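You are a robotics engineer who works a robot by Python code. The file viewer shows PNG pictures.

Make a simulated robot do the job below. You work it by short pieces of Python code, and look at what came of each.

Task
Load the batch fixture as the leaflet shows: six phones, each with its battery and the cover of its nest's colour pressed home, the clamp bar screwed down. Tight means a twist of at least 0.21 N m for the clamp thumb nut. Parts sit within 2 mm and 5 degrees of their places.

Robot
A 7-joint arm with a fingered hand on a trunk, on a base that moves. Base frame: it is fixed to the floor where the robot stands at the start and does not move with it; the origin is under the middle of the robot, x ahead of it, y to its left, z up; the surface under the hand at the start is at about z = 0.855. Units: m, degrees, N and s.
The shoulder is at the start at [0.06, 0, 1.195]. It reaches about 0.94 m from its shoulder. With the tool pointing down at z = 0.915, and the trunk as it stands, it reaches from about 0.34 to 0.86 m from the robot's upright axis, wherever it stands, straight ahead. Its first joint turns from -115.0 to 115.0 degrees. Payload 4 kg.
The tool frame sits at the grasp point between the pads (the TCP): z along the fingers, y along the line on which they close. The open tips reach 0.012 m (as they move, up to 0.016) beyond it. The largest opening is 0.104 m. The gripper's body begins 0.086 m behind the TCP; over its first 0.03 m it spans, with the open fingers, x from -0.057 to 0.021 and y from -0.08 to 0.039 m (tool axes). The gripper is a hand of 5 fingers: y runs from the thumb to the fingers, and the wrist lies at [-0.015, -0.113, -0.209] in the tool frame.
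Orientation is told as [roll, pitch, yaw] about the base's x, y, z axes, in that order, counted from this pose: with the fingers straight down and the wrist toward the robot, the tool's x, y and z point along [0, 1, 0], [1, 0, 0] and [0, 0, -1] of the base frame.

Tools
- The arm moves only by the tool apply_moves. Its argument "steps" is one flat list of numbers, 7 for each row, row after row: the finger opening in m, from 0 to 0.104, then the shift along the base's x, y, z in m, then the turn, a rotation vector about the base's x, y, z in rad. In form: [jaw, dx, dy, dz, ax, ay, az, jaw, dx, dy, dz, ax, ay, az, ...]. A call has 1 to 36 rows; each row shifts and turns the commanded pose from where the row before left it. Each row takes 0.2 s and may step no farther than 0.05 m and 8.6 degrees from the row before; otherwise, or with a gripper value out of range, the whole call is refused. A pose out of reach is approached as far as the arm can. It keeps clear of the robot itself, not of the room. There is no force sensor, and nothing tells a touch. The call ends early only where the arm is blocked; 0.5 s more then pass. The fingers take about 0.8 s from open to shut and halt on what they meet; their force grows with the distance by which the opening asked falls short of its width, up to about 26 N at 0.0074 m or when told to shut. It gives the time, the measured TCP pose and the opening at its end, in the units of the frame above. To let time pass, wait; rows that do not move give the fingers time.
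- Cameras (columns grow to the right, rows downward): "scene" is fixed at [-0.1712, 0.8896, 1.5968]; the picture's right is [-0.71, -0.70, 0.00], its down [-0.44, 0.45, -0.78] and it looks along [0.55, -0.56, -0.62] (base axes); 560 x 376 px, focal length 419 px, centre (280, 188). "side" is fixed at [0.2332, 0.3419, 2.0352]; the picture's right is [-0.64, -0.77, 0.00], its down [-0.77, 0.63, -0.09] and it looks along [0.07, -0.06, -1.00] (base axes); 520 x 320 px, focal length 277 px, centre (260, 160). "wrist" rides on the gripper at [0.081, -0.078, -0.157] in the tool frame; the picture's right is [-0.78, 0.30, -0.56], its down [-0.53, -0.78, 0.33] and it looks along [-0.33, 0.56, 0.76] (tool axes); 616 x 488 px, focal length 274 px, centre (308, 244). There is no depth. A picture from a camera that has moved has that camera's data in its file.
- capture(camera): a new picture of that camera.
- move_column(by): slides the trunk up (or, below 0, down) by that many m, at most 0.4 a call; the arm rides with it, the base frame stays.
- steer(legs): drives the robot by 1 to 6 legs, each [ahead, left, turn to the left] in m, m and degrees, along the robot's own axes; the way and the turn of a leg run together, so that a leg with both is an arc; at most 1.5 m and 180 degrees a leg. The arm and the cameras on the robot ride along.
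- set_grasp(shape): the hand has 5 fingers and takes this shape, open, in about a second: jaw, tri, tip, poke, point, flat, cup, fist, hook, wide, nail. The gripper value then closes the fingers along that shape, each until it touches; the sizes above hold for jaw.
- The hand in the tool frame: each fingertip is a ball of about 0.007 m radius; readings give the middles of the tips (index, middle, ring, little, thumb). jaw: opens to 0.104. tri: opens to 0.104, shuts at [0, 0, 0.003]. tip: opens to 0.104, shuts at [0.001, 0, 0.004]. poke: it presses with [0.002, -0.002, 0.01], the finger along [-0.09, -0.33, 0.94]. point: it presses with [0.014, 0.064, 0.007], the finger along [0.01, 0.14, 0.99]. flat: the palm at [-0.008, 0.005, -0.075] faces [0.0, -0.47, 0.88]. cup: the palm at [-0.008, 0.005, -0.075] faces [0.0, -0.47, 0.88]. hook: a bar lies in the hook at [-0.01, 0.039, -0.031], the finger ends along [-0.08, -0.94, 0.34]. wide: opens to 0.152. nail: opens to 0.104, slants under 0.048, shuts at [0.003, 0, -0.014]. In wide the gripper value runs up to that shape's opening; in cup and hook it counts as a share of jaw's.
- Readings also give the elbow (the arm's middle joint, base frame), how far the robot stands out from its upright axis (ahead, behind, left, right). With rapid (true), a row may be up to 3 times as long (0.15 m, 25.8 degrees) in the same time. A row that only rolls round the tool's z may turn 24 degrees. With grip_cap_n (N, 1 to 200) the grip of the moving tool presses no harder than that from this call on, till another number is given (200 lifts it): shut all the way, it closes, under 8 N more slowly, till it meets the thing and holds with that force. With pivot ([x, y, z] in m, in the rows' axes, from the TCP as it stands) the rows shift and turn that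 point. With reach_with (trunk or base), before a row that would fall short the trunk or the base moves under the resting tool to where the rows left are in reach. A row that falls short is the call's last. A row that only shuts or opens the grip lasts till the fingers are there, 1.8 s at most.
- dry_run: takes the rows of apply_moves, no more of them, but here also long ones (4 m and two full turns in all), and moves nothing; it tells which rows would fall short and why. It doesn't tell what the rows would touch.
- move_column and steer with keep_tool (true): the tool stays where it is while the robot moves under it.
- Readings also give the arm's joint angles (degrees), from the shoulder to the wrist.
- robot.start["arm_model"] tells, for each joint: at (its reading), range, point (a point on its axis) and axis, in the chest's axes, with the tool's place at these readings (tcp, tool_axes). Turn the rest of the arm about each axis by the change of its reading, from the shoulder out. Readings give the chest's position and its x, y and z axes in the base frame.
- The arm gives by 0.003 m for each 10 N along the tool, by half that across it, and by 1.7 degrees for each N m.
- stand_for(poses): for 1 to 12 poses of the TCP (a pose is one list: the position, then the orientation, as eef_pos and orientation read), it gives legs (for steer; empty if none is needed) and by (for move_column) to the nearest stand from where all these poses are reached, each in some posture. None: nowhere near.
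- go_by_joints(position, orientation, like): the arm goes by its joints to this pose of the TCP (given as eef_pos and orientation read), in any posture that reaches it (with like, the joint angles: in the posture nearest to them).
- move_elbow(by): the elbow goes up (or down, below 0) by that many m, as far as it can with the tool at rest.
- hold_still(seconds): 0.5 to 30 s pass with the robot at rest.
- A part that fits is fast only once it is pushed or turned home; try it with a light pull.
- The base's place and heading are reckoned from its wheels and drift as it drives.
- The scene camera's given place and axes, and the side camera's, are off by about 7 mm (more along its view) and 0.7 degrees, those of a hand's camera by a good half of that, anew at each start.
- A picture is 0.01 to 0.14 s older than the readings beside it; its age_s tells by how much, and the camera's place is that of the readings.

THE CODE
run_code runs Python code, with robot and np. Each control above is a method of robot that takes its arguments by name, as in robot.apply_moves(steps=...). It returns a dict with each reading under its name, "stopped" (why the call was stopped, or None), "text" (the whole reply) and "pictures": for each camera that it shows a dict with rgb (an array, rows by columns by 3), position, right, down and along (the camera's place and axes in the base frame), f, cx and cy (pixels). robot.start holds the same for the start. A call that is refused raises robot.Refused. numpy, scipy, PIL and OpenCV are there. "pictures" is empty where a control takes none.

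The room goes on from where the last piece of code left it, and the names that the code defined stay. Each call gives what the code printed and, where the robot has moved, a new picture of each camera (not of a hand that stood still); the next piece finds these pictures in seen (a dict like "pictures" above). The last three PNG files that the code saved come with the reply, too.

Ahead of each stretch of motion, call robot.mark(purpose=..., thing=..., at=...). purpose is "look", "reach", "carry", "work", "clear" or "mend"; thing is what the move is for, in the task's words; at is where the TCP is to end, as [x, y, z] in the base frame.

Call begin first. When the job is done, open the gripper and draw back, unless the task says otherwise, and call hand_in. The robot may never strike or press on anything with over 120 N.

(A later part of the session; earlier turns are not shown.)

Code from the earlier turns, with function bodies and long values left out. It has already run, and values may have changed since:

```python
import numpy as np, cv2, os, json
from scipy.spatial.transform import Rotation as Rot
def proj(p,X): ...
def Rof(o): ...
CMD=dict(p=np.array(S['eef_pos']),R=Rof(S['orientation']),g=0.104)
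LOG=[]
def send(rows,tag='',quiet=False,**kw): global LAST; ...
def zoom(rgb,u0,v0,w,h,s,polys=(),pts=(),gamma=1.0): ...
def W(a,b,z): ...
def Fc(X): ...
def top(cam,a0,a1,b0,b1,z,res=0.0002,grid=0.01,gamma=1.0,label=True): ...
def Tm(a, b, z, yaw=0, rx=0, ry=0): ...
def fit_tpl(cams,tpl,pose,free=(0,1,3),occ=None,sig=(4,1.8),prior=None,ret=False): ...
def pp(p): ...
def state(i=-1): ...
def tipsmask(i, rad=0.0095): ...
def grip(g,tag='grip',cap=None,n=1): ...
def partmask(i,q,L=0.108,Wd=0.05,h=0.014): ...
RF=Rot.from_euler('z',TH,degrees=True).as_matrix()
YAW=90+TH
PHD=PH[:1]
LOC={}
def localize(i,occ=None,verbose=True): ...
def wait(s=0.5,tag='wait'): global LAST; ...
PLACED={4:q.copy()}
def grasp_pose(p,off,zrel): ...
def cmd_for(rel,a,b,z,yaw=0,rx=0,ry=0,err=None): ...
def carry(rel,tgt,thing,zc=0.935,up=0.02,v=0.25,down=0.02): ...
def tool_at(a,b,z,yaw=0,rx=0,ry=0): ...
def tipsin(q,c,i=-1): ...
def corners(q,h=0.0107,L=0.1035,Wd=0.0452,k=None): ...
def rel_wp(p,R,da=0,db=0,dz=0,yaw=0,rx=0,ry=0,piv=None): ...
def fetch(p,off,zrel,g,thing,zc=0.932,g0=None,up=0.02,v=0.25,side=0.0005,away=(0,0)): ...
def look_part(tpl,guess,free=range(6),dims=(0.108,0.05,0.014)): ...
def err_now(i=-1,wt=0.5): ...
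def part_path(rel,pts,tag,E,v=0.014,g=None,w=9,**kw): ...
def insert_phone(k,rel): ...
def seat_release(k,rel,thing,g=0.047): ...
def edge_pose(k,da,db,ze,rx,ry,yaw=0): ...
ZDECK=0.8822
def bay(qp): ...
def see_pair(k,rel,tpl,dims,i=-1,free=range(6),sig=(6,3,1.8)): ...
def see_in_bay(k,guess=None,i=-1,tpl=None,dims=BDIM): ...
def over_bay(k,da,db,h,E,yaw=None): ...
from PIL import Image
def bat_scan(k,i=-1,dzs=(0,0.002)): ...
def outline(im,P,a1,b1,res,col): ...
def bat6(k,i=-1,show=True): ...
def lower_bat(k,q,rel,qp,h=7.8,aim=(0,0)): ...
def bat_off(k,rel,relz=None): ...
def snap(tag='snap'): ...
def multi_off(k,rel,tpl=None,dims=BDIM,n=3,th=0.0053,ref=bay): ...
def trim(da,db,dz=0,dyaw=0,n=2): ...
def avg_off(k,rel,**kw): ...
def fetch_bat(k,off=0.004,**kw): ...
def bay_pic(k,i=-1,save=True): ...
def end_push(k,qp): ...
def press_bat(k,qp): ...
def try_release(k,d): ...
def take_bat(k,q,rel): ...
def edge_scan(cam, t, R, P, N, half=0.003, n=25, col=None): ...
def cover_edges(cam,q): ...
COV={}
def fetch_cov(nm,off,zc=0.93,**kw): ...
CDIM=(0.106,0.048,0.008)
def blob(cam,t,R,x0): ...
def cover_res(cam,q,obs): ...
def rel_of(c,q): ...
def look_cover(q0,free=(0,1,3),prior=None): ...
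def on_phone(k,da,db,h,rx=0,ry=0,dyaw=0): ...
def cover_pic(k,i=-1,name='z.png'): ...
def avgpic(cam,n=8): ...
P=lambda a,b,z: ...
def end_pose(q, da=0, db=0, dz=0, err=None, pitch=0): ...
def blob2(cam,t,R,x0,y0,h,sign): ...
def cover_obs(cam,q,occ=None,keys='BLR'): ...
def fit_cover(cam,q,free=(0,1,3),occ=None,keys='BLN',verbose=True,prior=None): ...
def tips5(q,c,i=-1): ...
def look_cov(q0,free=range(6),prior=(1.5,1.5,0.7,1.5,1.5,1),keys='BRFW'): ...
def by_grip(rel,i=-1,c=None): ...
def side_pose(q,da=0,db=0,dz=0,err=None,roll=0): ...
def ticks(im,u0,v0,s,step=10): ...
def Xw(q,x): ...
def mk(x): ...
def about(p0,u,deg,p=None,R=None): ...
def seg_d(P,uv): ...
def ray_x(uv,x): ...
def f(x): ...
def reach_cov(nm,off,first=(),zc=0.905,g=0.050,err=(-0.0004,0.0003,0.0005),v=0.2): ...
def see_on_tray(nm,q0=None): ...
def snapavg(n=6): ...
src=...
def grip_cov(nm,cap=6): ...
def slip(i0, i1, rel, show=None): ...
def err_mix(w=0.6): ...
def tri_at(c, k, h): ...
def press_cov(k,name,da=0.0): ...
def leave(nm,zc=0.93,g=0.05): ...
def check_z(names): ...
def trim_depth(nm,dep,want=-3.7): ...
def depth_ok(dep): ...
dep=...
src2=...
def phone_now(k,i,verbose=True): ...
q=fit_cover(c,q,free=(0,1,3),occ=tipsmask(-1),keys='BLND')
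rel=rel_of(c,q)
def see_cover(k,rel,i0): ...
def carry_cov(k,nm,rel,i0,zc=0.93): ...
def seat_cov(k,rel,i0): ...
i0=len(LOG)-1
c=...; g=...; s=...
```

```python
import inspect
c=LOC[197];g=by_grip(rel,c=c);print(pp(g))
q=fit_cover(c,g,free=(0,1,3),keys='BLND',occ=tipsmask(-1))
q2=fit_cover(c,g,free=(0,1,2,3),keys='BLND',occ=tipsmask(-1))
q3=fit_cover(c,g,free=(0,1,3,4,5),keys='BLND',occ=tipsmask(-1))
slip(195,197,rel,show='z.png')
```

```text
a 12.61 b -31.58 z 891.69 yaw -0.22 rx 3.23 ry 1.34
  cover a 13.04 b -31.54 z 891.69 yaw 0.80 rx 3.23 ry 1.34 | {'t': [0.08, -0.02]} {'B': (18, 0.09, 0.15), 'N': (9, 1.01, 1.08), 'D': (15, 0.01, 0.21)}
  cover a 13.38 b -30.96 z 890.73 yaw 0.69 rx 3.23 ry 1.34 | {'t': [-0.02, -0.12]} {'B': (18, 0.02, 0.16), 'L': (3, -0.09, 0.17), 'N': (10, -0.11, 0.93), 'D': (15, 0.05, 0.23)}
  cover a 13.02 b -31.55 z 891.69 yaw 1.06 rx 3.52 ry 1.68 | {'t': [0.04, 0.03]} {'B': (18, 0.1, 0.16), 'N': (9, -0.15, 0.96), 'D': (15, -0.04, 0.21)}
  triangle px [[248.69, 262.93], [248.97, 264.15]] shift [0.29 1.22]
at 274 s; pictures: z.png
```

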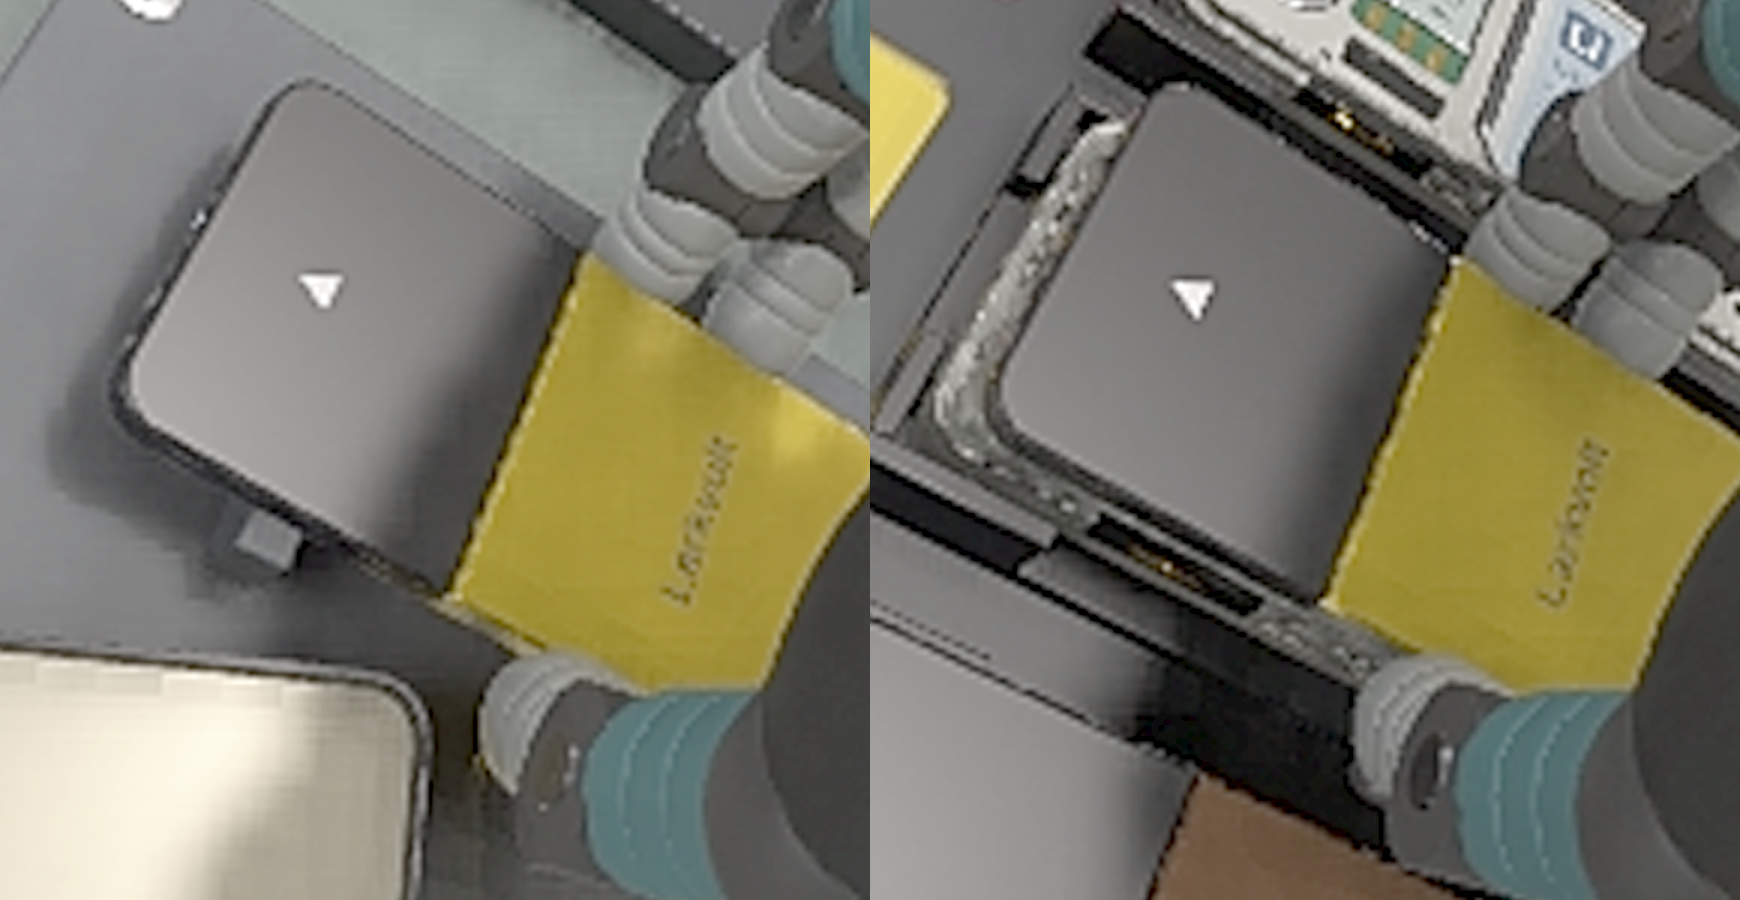

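```python
qq=0.65*q+0.35*q2;print(pp(qq))
rel=rel_of(c,qq);i0=197
robot.mark(purpose='carry',thing='yellow cover',at=list(cmd_for(rel,*on_phone(3,0,0,2.5))[0]))
off,s,c,g=seat_cov(3,rel,i0)
cover_pic(3)
```

```text
a 13.16 b -31.33 z 891.35 yaw 0.76 rx 3.23 ry 1.34
# 198 seat cover t 275.6 pos [0.399, 0.2167, 0.8856] ori [-0.2, -1.8, 93.3] w 0.0404 stopped None | cmd [0.3996 0.2177 0.8842] [-0.22 -1.34 93.45] q [11.7, 47.7, 8.3, 119.0, 61.1, 37.3, -156.4]
  tcp(F) mm [ 16.4  -32.12 884.57] ori [-0.24 -1.77 -0.78] meas-cmd(F) [-0.65 -1.12  0.34] w 0.0404 tips [[7.6, 27.1, 4.0], [-7.8, 26.4, 4.1], [-0.3, -28.8, 3.4]]
  loc 199 ['L0', 'L1', 'L2', 'L3', 'L4', 'fx_fl', 'fx_nl'] rms 0.10 shift(F) [0.46 1.68 0.17] [0.01 0.01 0.03] true-cmd(F) [-0.19  0.56  0.51]
  by grip: off [-0.19  0.19  2.32] [-0.14  0.44 -0.02]
  triangle px [[249.0, 264.17], [248.95, 264.32]] shift [-0.05  0.15]
at 276 s; pictures: scene, wrist, side, z.png
```

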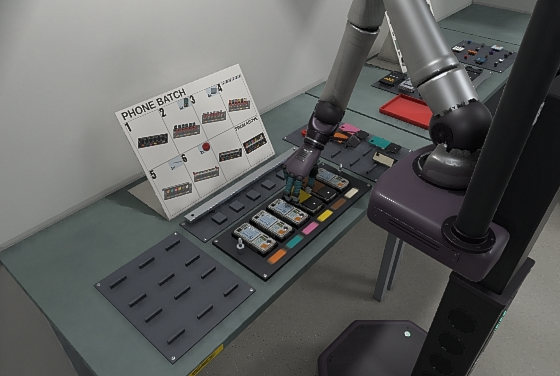

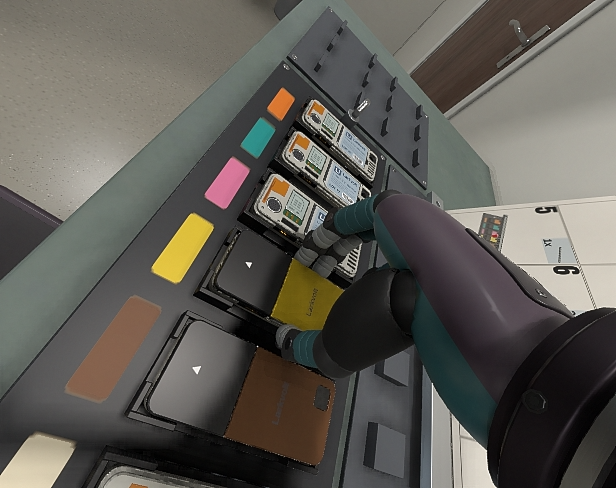

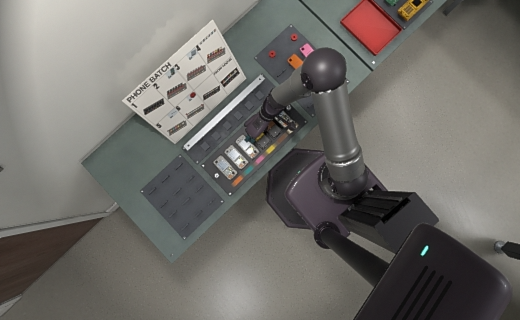

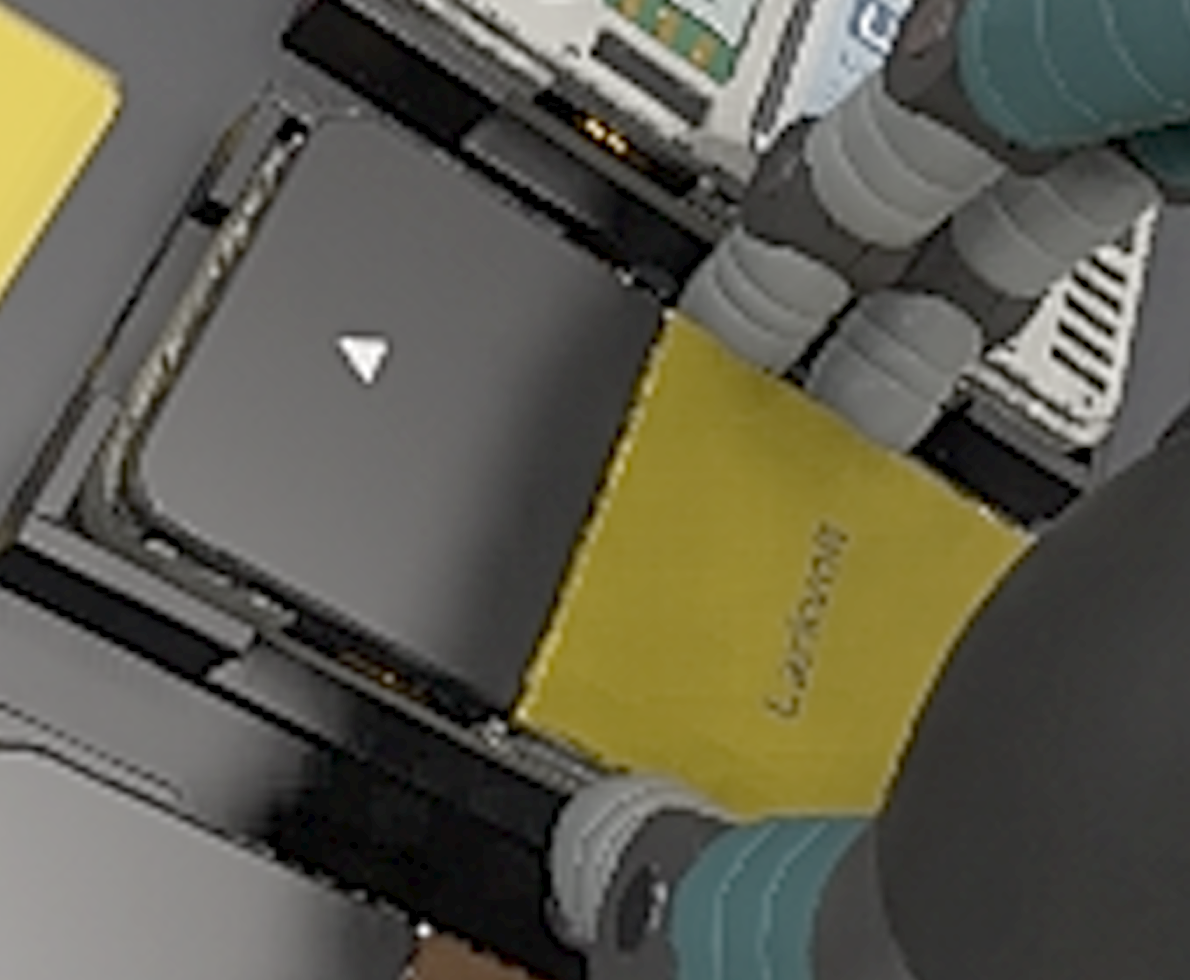

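```python
grip(0.049,'release');snapavg(3)
p=PLACED[3];c=localize(-1,partmask(-1,np.r_[p[0],p[1],0.8845,p[3],0,0],*CDIM))
print('  triangle',[tri_at(c,3,h) for h in(1,2,3)]);slip(199,len(LOG)-1,rel)
q=fit_cover(c,np.r_[p[0],p[1],0.8845,p[3],0,0],free=(0,1,3),keys='BLND',occ=tipsmask(-1))
cover_pic(3)
```

```text
# 200 release t 277.1 pos [0.3991, 0.2166, 0.8856] ori [-0.3, -1.8, 93.3] w 0.0483 stopped None | cmd [0.3996 0.2177 0.8842] [-0.22 -1.34 93.45] q [11.7, 47.7, 8.3, 119.0, 61.2, 37.3, -156.5]
  tcp(F) mm [ 16.51 -32.22 884.53] ori [-0.32 -1.75 -0.77] meas-cmd(F) [-0.54 -1.22  0.3 ] w 0.0483 tips [[9.2, 30.8, 3.9], [-9.4, 31.4, 4.1], [-1.0, -32.0, 2.6]]
  loc 201 ['L0', 'L1', 'L2', 'L3', 'L4', 'fx_fl', 'fx_nl'] rms 0.07 shift(F) [ 0.48  1.58 -0.03] [-0.01  0.    0.03] true-cmd(F) [-0.06  0.36  0.28]
  triangle [array([-0.02, -0.64]), array([-0.26, -1.17]), array([-0.54, -1.69])]
  triangle px [[248.95, 264.32], [247.92, 265.49]] shift [-1.03  1.18]
  cover a 10.15 b -31.99 z 884.50 yaw -0.33 rx 0.00 ry 0.00 | {'t': [0.3, -0.44]} {'B': (19, 0.12, 0.14), 'L': (4, 0.05, 0.76), 'N': (11, -0.6, 0.35), 'D': (10, 0.49, 0.95)}
at 277 s; pictures: scene, wrist, side, z.png
```

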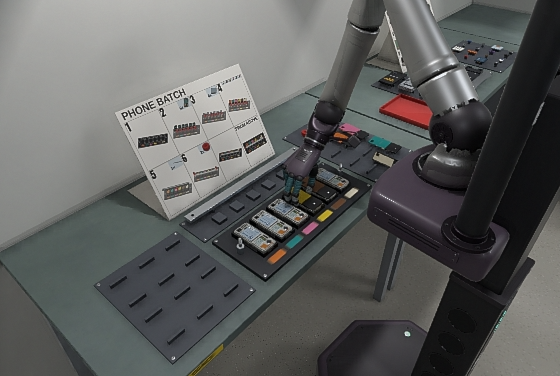

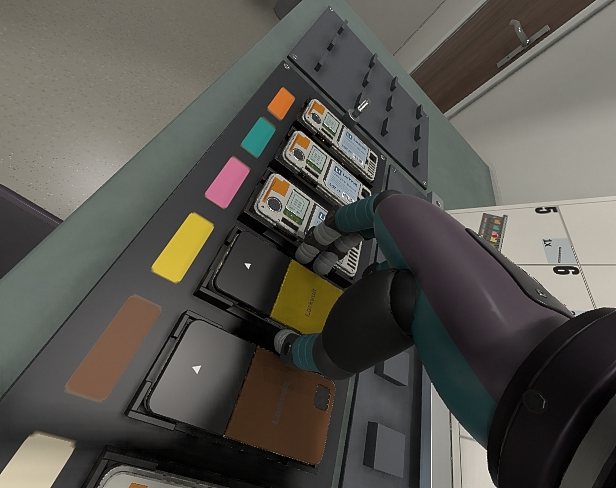

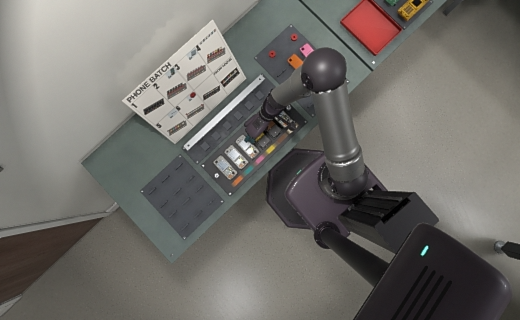

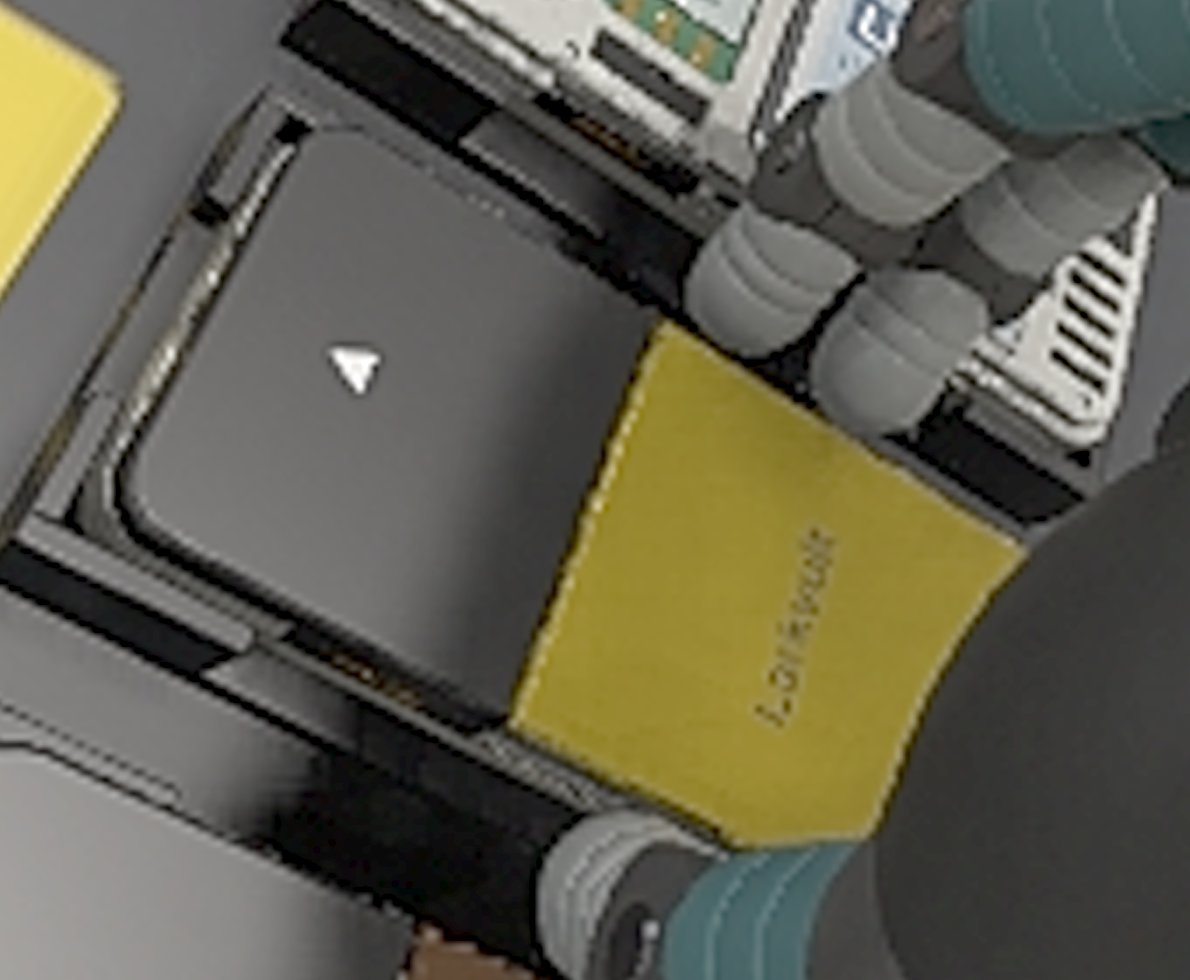

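```python
for i in range(178,len(LOG)): print(i,LOG[i]['tag'],i in LOC,(Fc(LOG[i]['pos'])*1e3).round(1),LOG[i]['w'])
print(PLACED)
for i in sorted(LOC):
    if i>=183:
        try: print(i,'brown tri',[tri_at(LOC[i],4,h) for h in (1,2,3)])
        except Exception as e: print(i,e)
```

```text
178 level cover False [ 15.5 -96.8 882.8] 0.0405
179 snap True [ 15.5 -96.8 882.8] 0.0405
180 release cover False [ 15.7 -97.  883. ] 0.0489
181 snap True [ 15.7 -97.  883. ] 0.0489
182 press cover False [  10.  -101.3  895.1] 0.0
183 snap True [  10.  -101.3  895.1] 0.0
184 press cover False [  5.7 -89.7 894. ] 0.0
185 snap True [  5.7 -89.7 894. ] 0.0
186 at yellow cover True [  -9.3 -300.9  873.6] 0.0497
187 snap True [  -9.3 -300.9  873.6] 0.0497
188 trim False [  -8.6 -298.3  869.8] 0.0497
189 snap True [  -8.6 -298.3  869.8] 0.0497
190 trim False [  -8.9 -298.8  870.7] 0.0497
191 snap True [  -8.9 -298.8  870.7] 0.0497
192 trim False [  -7.1 -299.9  869.8] 0.0497
193 snap True [  -7.1 -299.9  869.8] 0.0497
194 grip cover False [  -7.  -299.5  870.2] 0.0406
195 snap True [  -7.  -299.5  870.2] 0.0406
196 over yellow cover False [ 19.9 -31.8 892.2] 0.0404
197 snap True [ 19.9 -31.8 892.2] 0.0404
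198 seat cover False [ 16.4 -32.  885.6] 0.0404
199 snap True [ 16.4 -32.  885.6] 0.0404
200 release False [ 16.5 -32.1 885.6] 0.0483
201 snap True [ 16.5 -32.1 885.6] 0.0483
{4: array([ 0.0103, -0.0959,  0.8822,  0.1143,  0.    ,  0.    ]), 5: array([ 0.0103, -0.1589,  0.8822,  0.    ,  0.    ,  0.    ]), 3: array([ 0.0108, -0.0309,  0.8822,  0.02  ,  0.    ,  0.    ]), 2: array([0.0109, 0.033 , 0.8822, 0.24  , 0.    , 0.    ]), 1: array([ 0.0109,  0.0955,  0.8822, -0.0123,  0.    ,  0.    ]), 0: array([0.01  , 0.1596, 0.8822, 0.0513, 0.    , 0.    ])}
183 brown tri [array([-0.36,  0.32]), array([-0.64, -0.15]), array([-0.87, -0.63])]
185 brown tri [array([-0.18,  1.2 ]), array([-0.44,  0.77]), array([-0.74,  0.33])]
186 brown tri [array([0.17, 3.54]), array([-0.27,  1.56]), array([-0.73, -0.42])]
187 brown tri [array([0.2 , 3.53]), array([-0.25,  1.56]), array([-0.69, -0.39])]
189 brown tri [array([0.27, 3.67]), array([-0.21,  1.64]), array([-0.65, -0.34])]
191 brown tri [array([0.21, 3.45]), array([-0.26,  1.44]), array([-0.73, -0.57])]
193 brown tri [array([0.39, 3.57]), array([-0.06,  1.59]), array([-0.53, -0.41])]
195 brown tri [array([0.41, 3.56]), array([-0.  ,  1.58]), array([-0.44, -0.42])]
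197 brown tri [array([-0.16,  0.96]), array([-0.34,  0.81]), array([-0.54,  0.64])]
199 brown tri [array([-0.12,  0.9 ]), array([-0.37,  0.8 ]), array([-0.62,  0.7 ])]
201 brown tri [array([-0.19,  0.88]), array([-0.4 ,  0.78]), array([-0.68,  0.69])]
at 277 s; pictures: none, as the robot has not moved
```

```python
for i in (179,181): print(i,[tri_at(LOC[i],4,h) for h in (1,2,3)])
for i in (199,201): print(i,[tri_at(LOC[i],3,h) for h in (1,2,3)])
ims=[]
for k,i in ((4,179),(4,181),(3,199),(3,201)):
    p=PLACED[k];ims.append(top(LOC[i],p[0]-0.065,p[0]+0.015,p[1]-0.034,p[1]+0.034,ZDECK+0.001,res=0.00015,grid=0,gamma=0.55))
Image.fromarray(np.hstack(ims)).save('z.png')
```

```text
179 [array([-0.41,  0.5 ]), array([-0.65, -0.04]), array([-0.88, -0.56])]
181 [array([-0.53, -0.02]), array([-0.76, -0.54]), array([-0.99, -1.03])]
199 [array([0.23, 0.8 ]), array([-0.02,  0.3 ]), array([-0.27, -0.23])]
201 [array([-0.02, -0.64]), array([-0.26, -1.17]), array([-0.54, -1.69])]
at 277 s; pictures: z.png
```

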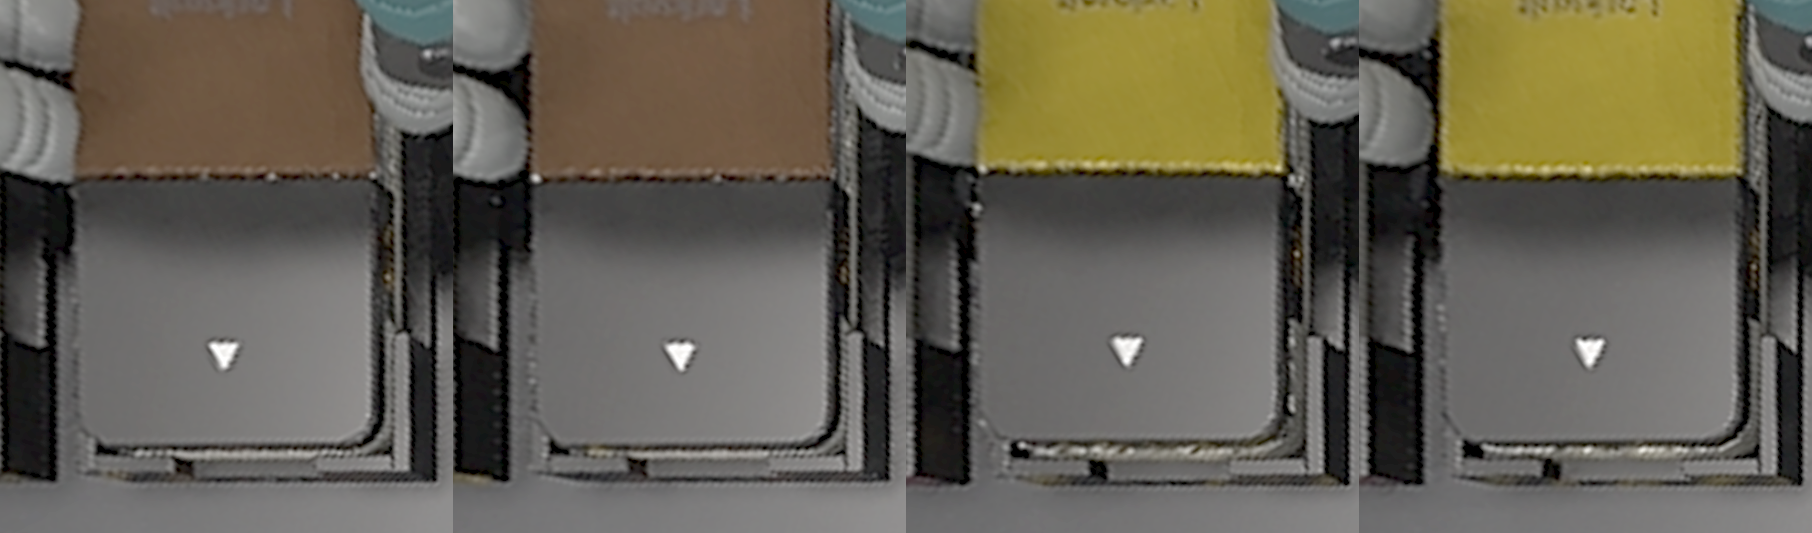

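```python
def press_cov(k,name,da=0.0,db=0.004,z=0.8838):
    p=PLACED[k];R=Rof([0,0,YAW])
    tgt=W(p[0]+da,p[1]+db,z)-RF@np.array([-0.0003,0.0003,0])
    robot.mark(purpose='work',thing='press the %s cover home'%name,at=list(tgt+[0,0,0.009]))
    c0=CMD['p'];d=tgt-c0;rv=Rot.from_matrix(R@CMD['R'].T).as_rotvec();up=0.901-c0[2];g=CMD['g']
    rows=[[g,0,0,up*0.55,0,0,0],[g,0,0,up*0.45,*(rv/3)],[g*0.8,d[0]*0.0,d[1]*0.0,0,*(rv/3)],[0,d[0]/2,d[1]/2,0,*(rv/3)],[0,d[0]/2,d[1]/2,-0.001,0,0,0],[0,0,0,-0.003,0,0,0]]
    rest=tgt[2]-0.897
    rows+=[[0,0,0,rest*f,0,0,0] for f in(0.3,0.3,0.25,0.15)]
    r=send(rows,'press cover',grip_cap_n=20);state();snapavg(3);c=localize(-1,partmask(-1,np.r_[p[0],p[1],0.8835,p[3],0,0],*CDIM))
    print('  triangle',[tri_at(c,k,h) for h in(1,2)]);tips5(np.r_[p[0],p[1],ZDECK+0.002,p[3],0,0],c);return cover_pic(k)
press_cov(3,'yellow');
```

```text
# 202 press cover t 279.7 pos [0.3935, 0.217, 0.8958] ori [-0.1, 0.6, 93.7] w 0.0 stopped None | cmd [0.3934 0.2211 0.8838] [-0.    0.   94.07] q [9.8, 45.0, 8.1, 120.5, 59.7, 35.8, -153.2]
  tcp(F) mm [ 11.32 -30.25 895.8 ] ori [-0.18  0.55 -0.41] meas-cmd(F) [ 0.21 -3.07 12.  ] w 0.0 tips [[9.2, 3.1, 4.7], [-8.8, 2.0, 4.4], [0.4, -13.9, 3.9]]
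  loc 203 ['L0', 'L1', 'L2', 'L3', 'L4', 'fx_fl', 'fx_nl'] rms 0.07 shift(F) [-0.35  0.43 -1.08] [-0.01  0.01 -0.01] true-cmd(F) [-0.14 -2.64 10.92]
  triangle [array([-0.2 , -0.48]), array([-0.42, -0.94])]
  tips in part frame [[-9.0, 4.2, 5.8], [9.0, 2.9, 6.1], [24.7, -5.5, 67.2], [36.7, -7.0, 73.3], [-0.3, -12.9, 6.8]]
at 280 s; pictures: scene, wrist, side, z.png
```

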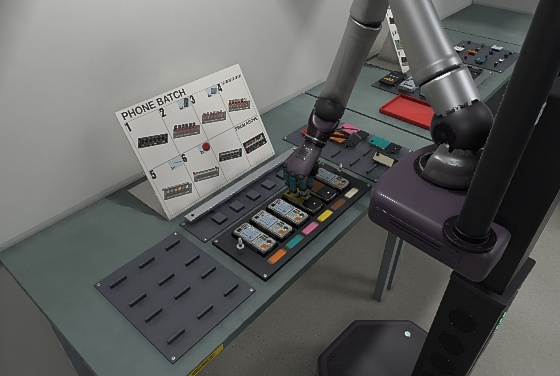

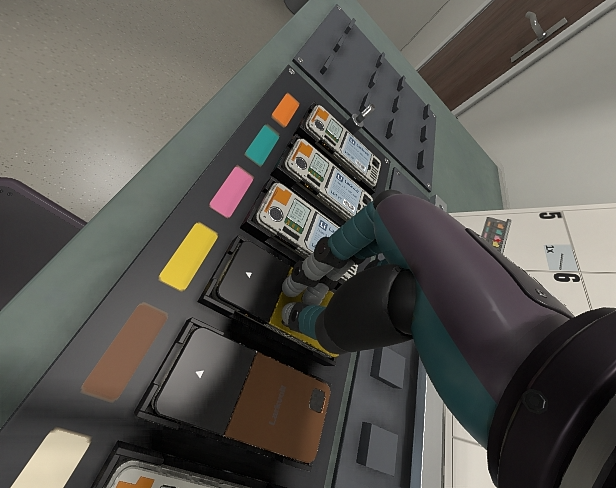

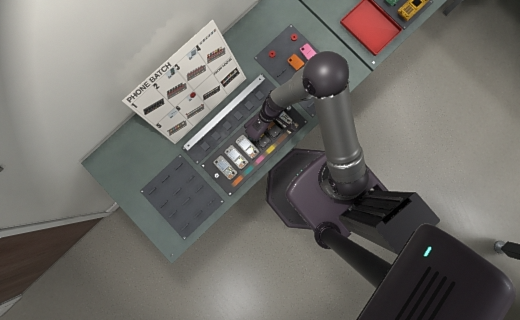

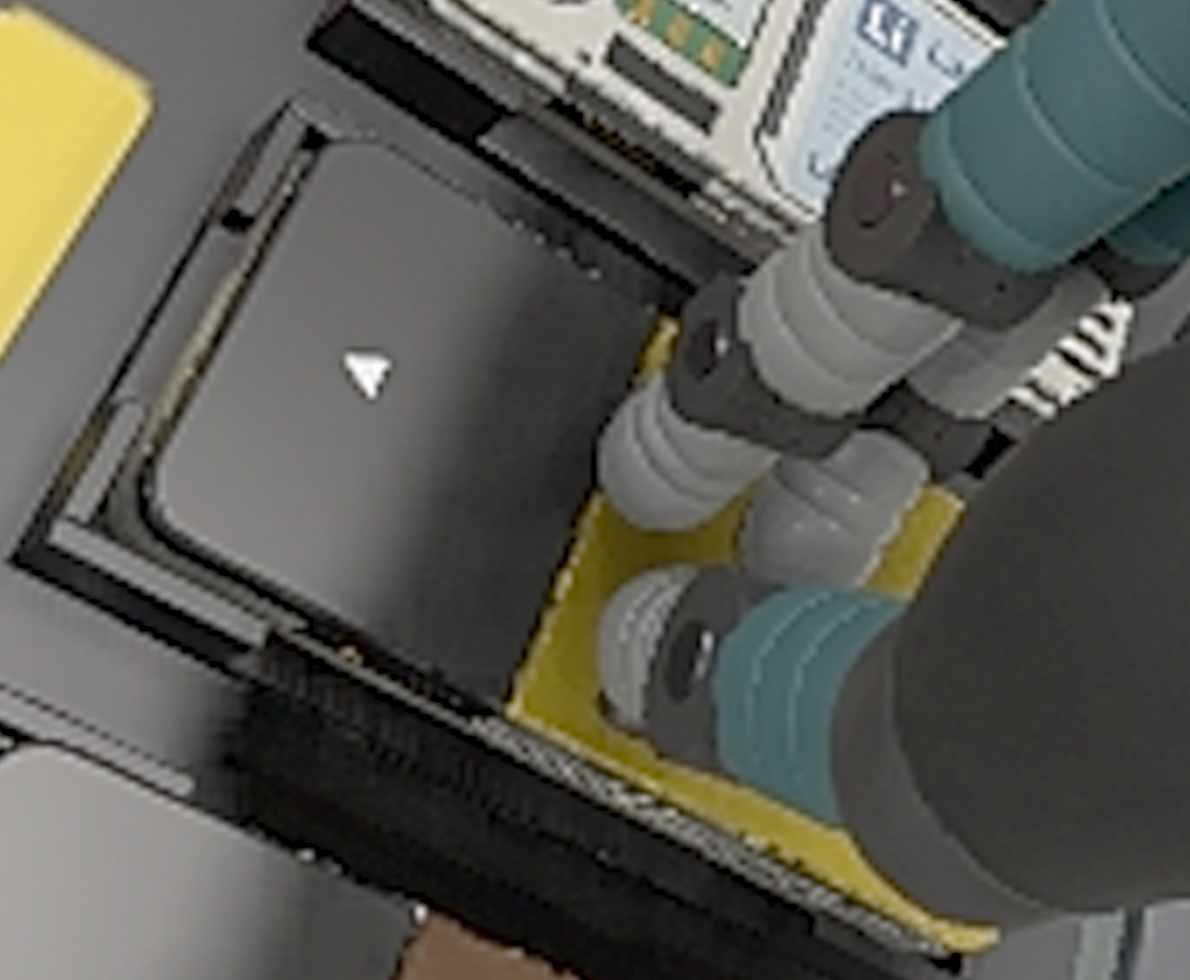

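```python
def sideview(c,k,db=-0.0226,a0=-0.055,a1=0.055,z0=0.872,z1=0.889,res=0.0001,gamma=0.55,p=None):
    p=PLACED[k] if p is None else p;t,R=Tm(p[0],p[1],0,p[3])
    Z,A=np.meshgrid(z1-(np.arange(round((z1-z0)/res))+.5)*res,a0+(np.arange(round((a1-a0)/res))+.5)*res,indexing='ij')
    uv=proj(c,t+np.stack([A,np.full_like(A,db),Z],-1)@R.T).astype(np.float32)
    im=np.ascontiguousarray(cv2.remap(c['rgb'],uv[...,0]-.5,uv[...,1]-.5,cv2.INTER_CUBIC))
    return (255*(im/255.)**gamma).astype(np.uint8)
ims=[]
for k,i in ((3,185),(3,199),(3,201),(3,203),(4,181),(4,185),(4,195),(3,195)):
    im=sideview(LOC[i],k)
    for z in range(874,889,2):
        r=int((889-z)*10);cv2.line(im,(0,r),(8,r),(255,255,0),1);cv2.putText(im,str(z),(10,r+4),0,0.35,(255,255,0),1)
    cv2.putText(im,'%d @%d'%(k,i),(50,15),0,0.5,(0,255,255),1);ims.append(im)
Image.fromarray(np.vstack(ims)).save('z.png')
for i in (185,199,203,195):print(i,(Fc(LOC[i]['position'])*1e3).round(1))
```

```text
185 [ -73.9 -165.8 1049.8]
199 [ -65.4 -111.1 1038.2]
203 [ -70.6 -104.6 1051.5]
195 [ -90.5 -377.  1026. ]
at 280 s; pictures: z.png
```

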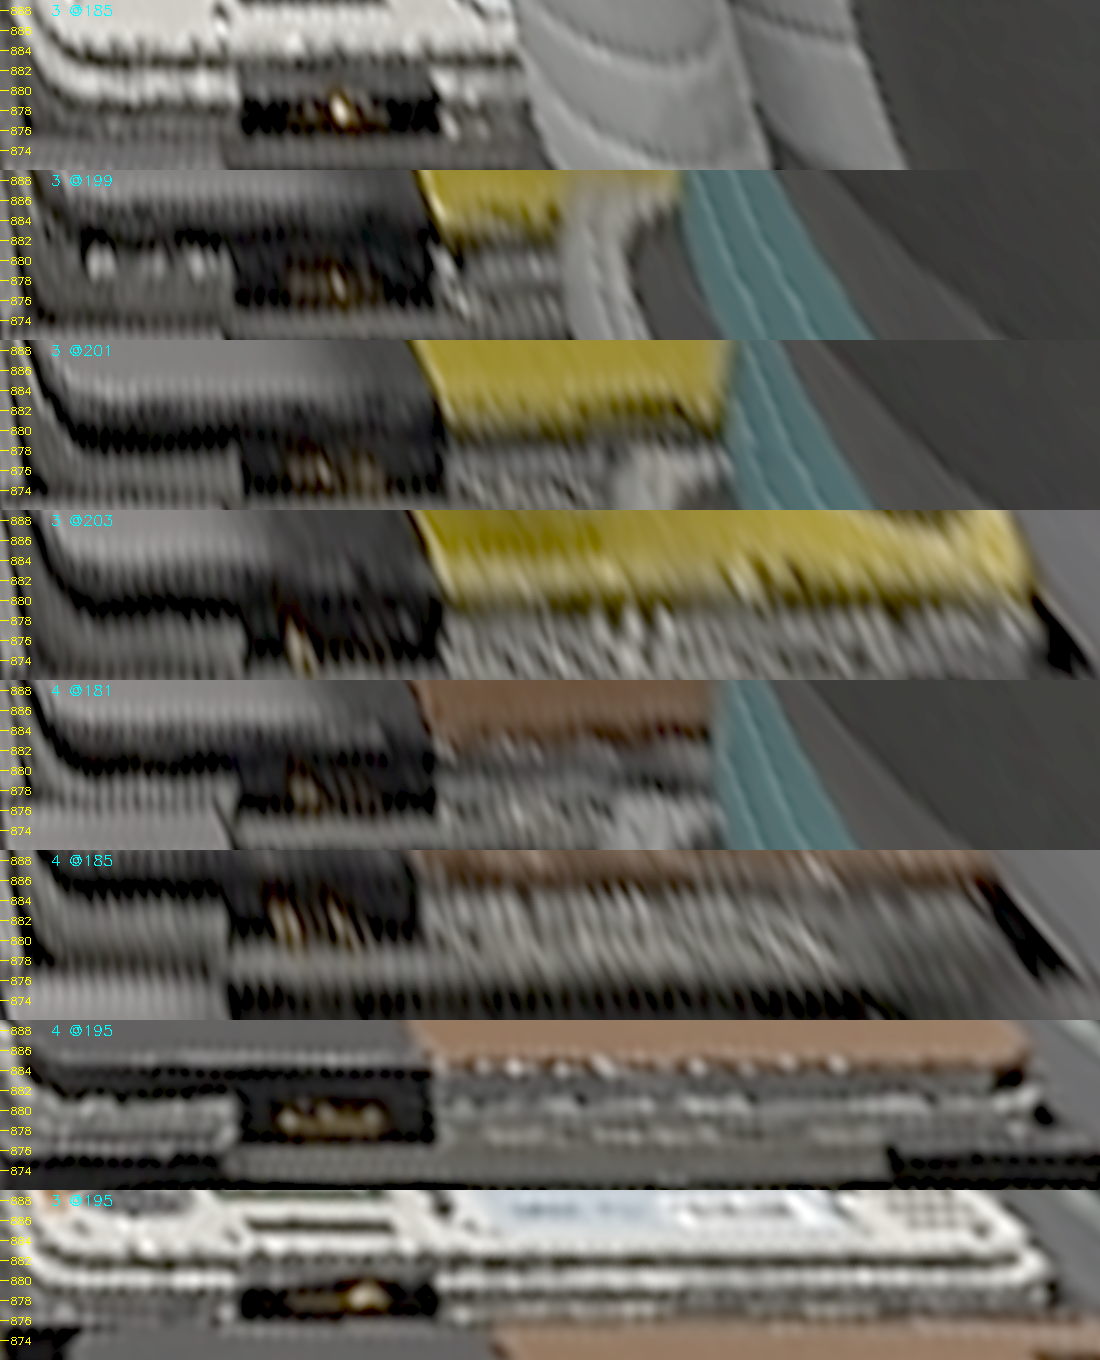

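```python
for k in (2,1,0):
    for i in (185,197,199,203):
        try: phone_now(k,i)
        except Exception as e: print(k,i,e)
    print('PLACED',pp(PLACED[k]))
print({k:pp(v) for k,v in COV.items()})
print([ (i,l['tag']) for i,l in enumerate(LOG) if l['tag']!='snap'][60:130])
```

```text
phone 2 in 185 a 10.94 b 32.86 z 882.20 yaw 0.13 rx 0.00 ry 0.00 0.96
  phone 2 in 197 a 10.84 b 32.92 z 882.20 yaw 0.23 rx 0.00 ry 0.00 0.98
  phone 2 in 199 a 10.83 b 32.78 z 882.20 yaw 0.19 rx 0.00 ry 0.00 0.97
  phone 2 in 203 a 10.91 b 32.75 z 882.20 yaw 0.14 rx 0.00 ry 0.00 0.98
PLACED a 10.89 b 32.96 z 882.20 yaw 0.24 rx 0.00 ry 0.00
  phone 1 in 185 a 10.73 b 96.94 z 882.20 yaw 0.30 rx 0.00 ry 0.00 0.90
  phone 1 in 197 a 10.74 b 96.91 z 882.20 yaw 0.18 rx 0.00 ry 0.00 0.94
  phone 1 in 199 a 10.70 b 96.77 z 882.20 yaw 0.25 rx 0.00 ry 0.00 0.94
  phone 1 in 203 a 10.83 b 96.78 z 882.20 yaw 0.17 rx 0.00 ry 0.00 0.95
PLACED a 10.89 b 95.54 z 882.20 yaw -0.01 rx 0.00 ry 0.00
  phone 0 in 185 a 10.15 b 159.96 z 882.20 yaw -0.02 rx 0.00 ry 0.00 0.85
  phone 0 in 197 a 10.18 b 159.89 z 882.20 yaw 0.16 rx 0.00 ry 0.00 0.88
  phone 0 in 199 a 10.13 b 159.73 z 882.20 yaw 0.11 rx 0.00 ry 0.00 0.88
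  phone 0 in 203 a 10.18 b 159.71 z 882.20 yaw 0.09 rx 0.00 ry 0.00 0.90
PLACED a 9.99 b 159.57 z 882.20 yaw 0.05 rx 0.00 ry 0.00
{'yellow': 'a -14.56 b -299.65 z 871.90 yaw -1.05 rx 0.00 ry 0.00', 'cream': 'a -20.34 b -371.81 z 871.90 yaw 0.00 rx 0.00 ry 0.00', 'teal': 'a -9.10 b -442.30 z 871.90 yaw 0.00 rx 0.00 ry 0.00', 'brown': 'a 115.30 b -300.10 z 871.90 yaw 0.00 rx 0.00 ry 0.00', 'orange': 'a 115.30 b -374.90 z 871.90 yaw 0.00 rx 0.00 ry 0.00', 'pink': 'a 112.90 b -445.10 z 871.90 yaw -4.85 rx 0.00 ry 0.00'}
[(60, 'adjust'), (61, 'grip'), (62, 'over battery 1'), (63, 'lower battery'), (64, 'lower battery'), (65, 'release battery'), (66, 'onto battery'), (67, 'drag battery'), (68, 'tips together'), (69, 'press battery'), (70, 'press battery'), (71, 'press battery'), (72, 'drag battery'), (73, 'drag battery'), (74, 'behind battery'), (75, 'to battery end'), (76, 'push battery end'), (77, 'press battery'), (78, 'at battery 2'), (79, 'grip battery'), (80, 'over battery 2'), (81, 'lower battery'), (82, 'lower battery'), (83, 'trim'), (85, 'trim'), (86, 'release battery'), (87, 'press battery'), (88, 'at battery 3'), (89, 'grip battery'), (90, 'over battery 3'), (93, 'trim'), (96, 'release battery'), (97, 'press battery'), (98, 'at battery 4'), (99, 'grip battery'), (100, 'over battery 4'), (103, 'trim'), (106, 'trim'), (109, 'release battery'), (110, 'push battery end'), (111, 'over battery 4'), (112, 'down to battery'), (113, 'grip battery'), (114, 'over bay'), (117, 'trim'), (120, 'release battery'), (121, 'side tap'), (122, 'trim'), (123, 'side tap'), (124, 'press battery'), (125, 'at battery 5'), (126, 'grip battery'), (127, 'over battery 5'), (130, 'trim'), (133, 'trim'), (136, 'release battery'), (137, 'press battery'), (138, 'at battery 6'), (139, 'grip battery'),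 (140, 'over battery 6'), (143, 'release battery'), (144, 'press battery'), (145, 'at cream cover'), (146, 'grip cover'), (147, 'over cream cover'), (148, 'over cream cover'), (149, 'wide'), (150, 'down to cream cover'), (151, 'at cream cover'), (152, 'grip cover')]
at 280 s; pictures: none, as the robot has not moved
```

```python
PLACED[2]=np.array([0.01088,0.03285,ZDECK,0.18,0,0]);PLACED[1]=np.array([0.01075,0.09684,ZDECK,0.2,0,0]);PLACED[0]=np.array([0.01015,0.15980,ZDECK,0.08,0,0])
q,rel,c,dep=reach_cov('pink',0.006,first=leave('pink'),zc=0.93)
snapavg(4);q,rel,c,dep=see_on_tray('pink')
for k in (3,4): print(k,[tri_at(c,k,h) for h in (1,2,3)])
```

```text
# 204 at pink cover t 284.6 pos [0.5311, -0.1903, 0.8723] ori [-0.1, -1.1, 89.2] w 0.0473 stopped None | cmd [ 0.531  -0.1887  0.8712] [ 0.   -1.1  89.22] q [39.3, 77.1, -8.9, 47.1, 35.8, 86.3, -144.7]
  tcp(F) mm [ 119.38 -446.14  871.82] ori [-0.08 -1.14 -4.87] meas-cmd(F) [ 0.09 -0.44  0.62] w 0.0473 tips [[8.6, 32.9, 4.1], [-8.9, 32.2, 3.7], [0.3, -33.0, 3.0]]
  loc 204 ['bt_fr', 'cv_fr', 'fx_fr'] rms 0.13 shift(F) [-0.19 -0.59 -0.48] [ 0.03  0.06 -0.07] true-cmd(F) [-0.1  -1.03  0.13]
  cover a 112.74 b -445.68 z 871.90 yaw -5.15 rx 0.00 ry 0.00 | {'t': [-0.02, 0.01]} {'B': (20, 0.13, 0.14), 'L': (5, -0.08, 0.14), 'N': (12, -0.2, 0.06)}
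  rel [ 6.52  0.51 -0.56] free z 871.11 nominal tips [[-2.3, 32.5, -4.0], [15.1, 31.8, -4.0], [6.6, -33.4, -4.2]]
  loc 205 ['bt_fr', 'cv_fr', 'fx_fr'] rms 0.13 shift(F) [-0.19 -0.6  -0.49] [ 0.03  0.07 -0.07] true-cmd(F) [-0.1  -1.04  0.13]
  cover a 112.75 b -445.70 z 871.90 yaw -5.15 rx 0.00 ry 0.00 | {'t': [-0.01, 0.01]} {'B': (20, 0.14, 0.13), 'L': (5, -0.06, 0.15), 'N': (12, -0.2, 0.06)}
  rel [ 6.51  0.5  -0.56] free z 871.12 nominal tips [[-2.3, 32.5, -4.0], [15.1, 31.8, -4.0], [6.6, -33.4, -4.2]]
3 [array([-5.15, -3.49]), array([-5.35, -4.15]), array([-5.53, -4.8 ])]
4 [array([1.32, 0.  ]), array([ 0.98, -0.28]), array([ 1.2 , -0.07])]
at 285 s; pictures: scene, wrist, side
```

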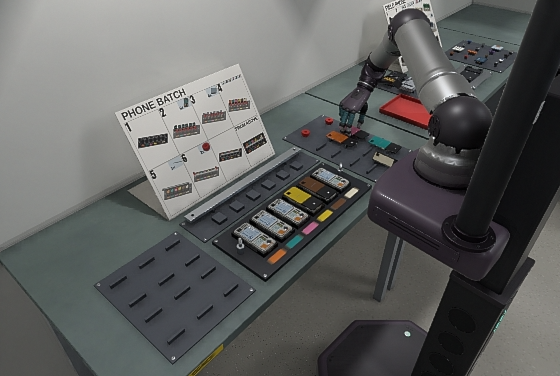

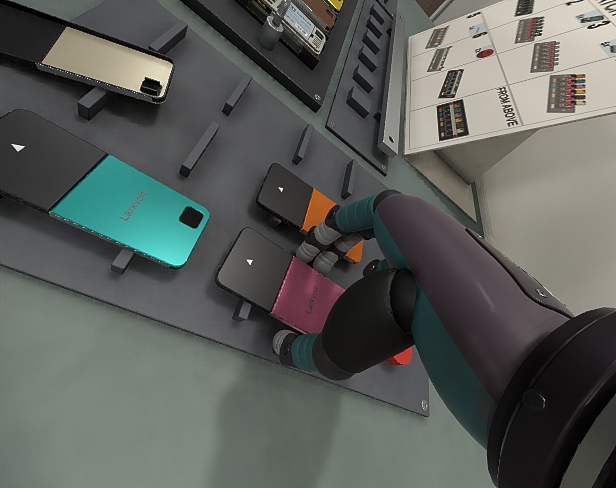

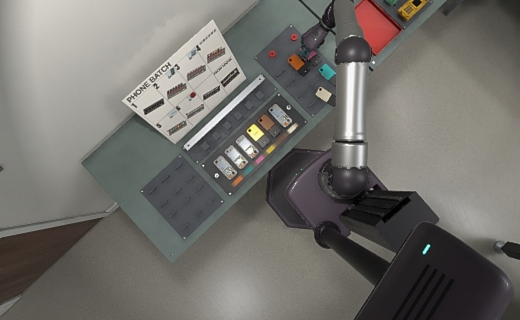

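```python
assert depth_ok(dep)
COV['pink']=q.copy()
q,rel,c,dep,ok=grip_cov('pink');i0=len(LOG)-1
Image.fromarray(np.hstack([zoom(LOG[i]['pic']['rgb'],195,215,165,160,5,gamma=0.55) for i in(195,i0)])).save('z.png')
```

```text
# 206 grip cover t 285.8 pos [0.5311, -0.1901, 0.8723] ori [-0.1, -1.1, 89.2] w 0.0405 stopped None | cmd [ 0.531  -0.1887  0.8712] [ 0.   -1.1  89.22] q [39.3, 77.1, -8.9, 47.1, 35.8, 86.3, -144.7]
  tcp(F) mm [ 119.44 -445.98  871.78] ori [-0.08 -1.15 -4.87] meas-cmd(F) [ 0.14 -0.27  0.58] w 0.0405 tips [[7.9, 27.7, 3.7], [-8.0, 28.3, 4.1], [0.6, -27.0, 3.2]]
  loc 207 ['bt_fr', 'bt_nr', 'cv_fr', 'fx_fr'] rms 0.15 shift(F) [ 0.19 -0.09 -0.61] [ 0.06  0.05 -0.11] true-cmd(F) [ 0.33 -0.36 -0.03]
  cover a 111.90 b -445.94 z 871.90 yaw -5.60 rx 0.00 ry 0.00 | {'t': [0.75, 0.02]} {'B': (18, 0.09, 0.08), 'L': (3, -0.12, 0.12), 'N': (10, -1.04, 0.04)}
  rel [ 7.71 -0.54 -0.75] free z 867.36 nominal tips [[-1.3, 28.3, -4.2], [16.1, 29.1, -4.2], [8.0, -26.3, -4.3]]
  ok
at 286 s; pictures: scene, wrist, side, z.png
```

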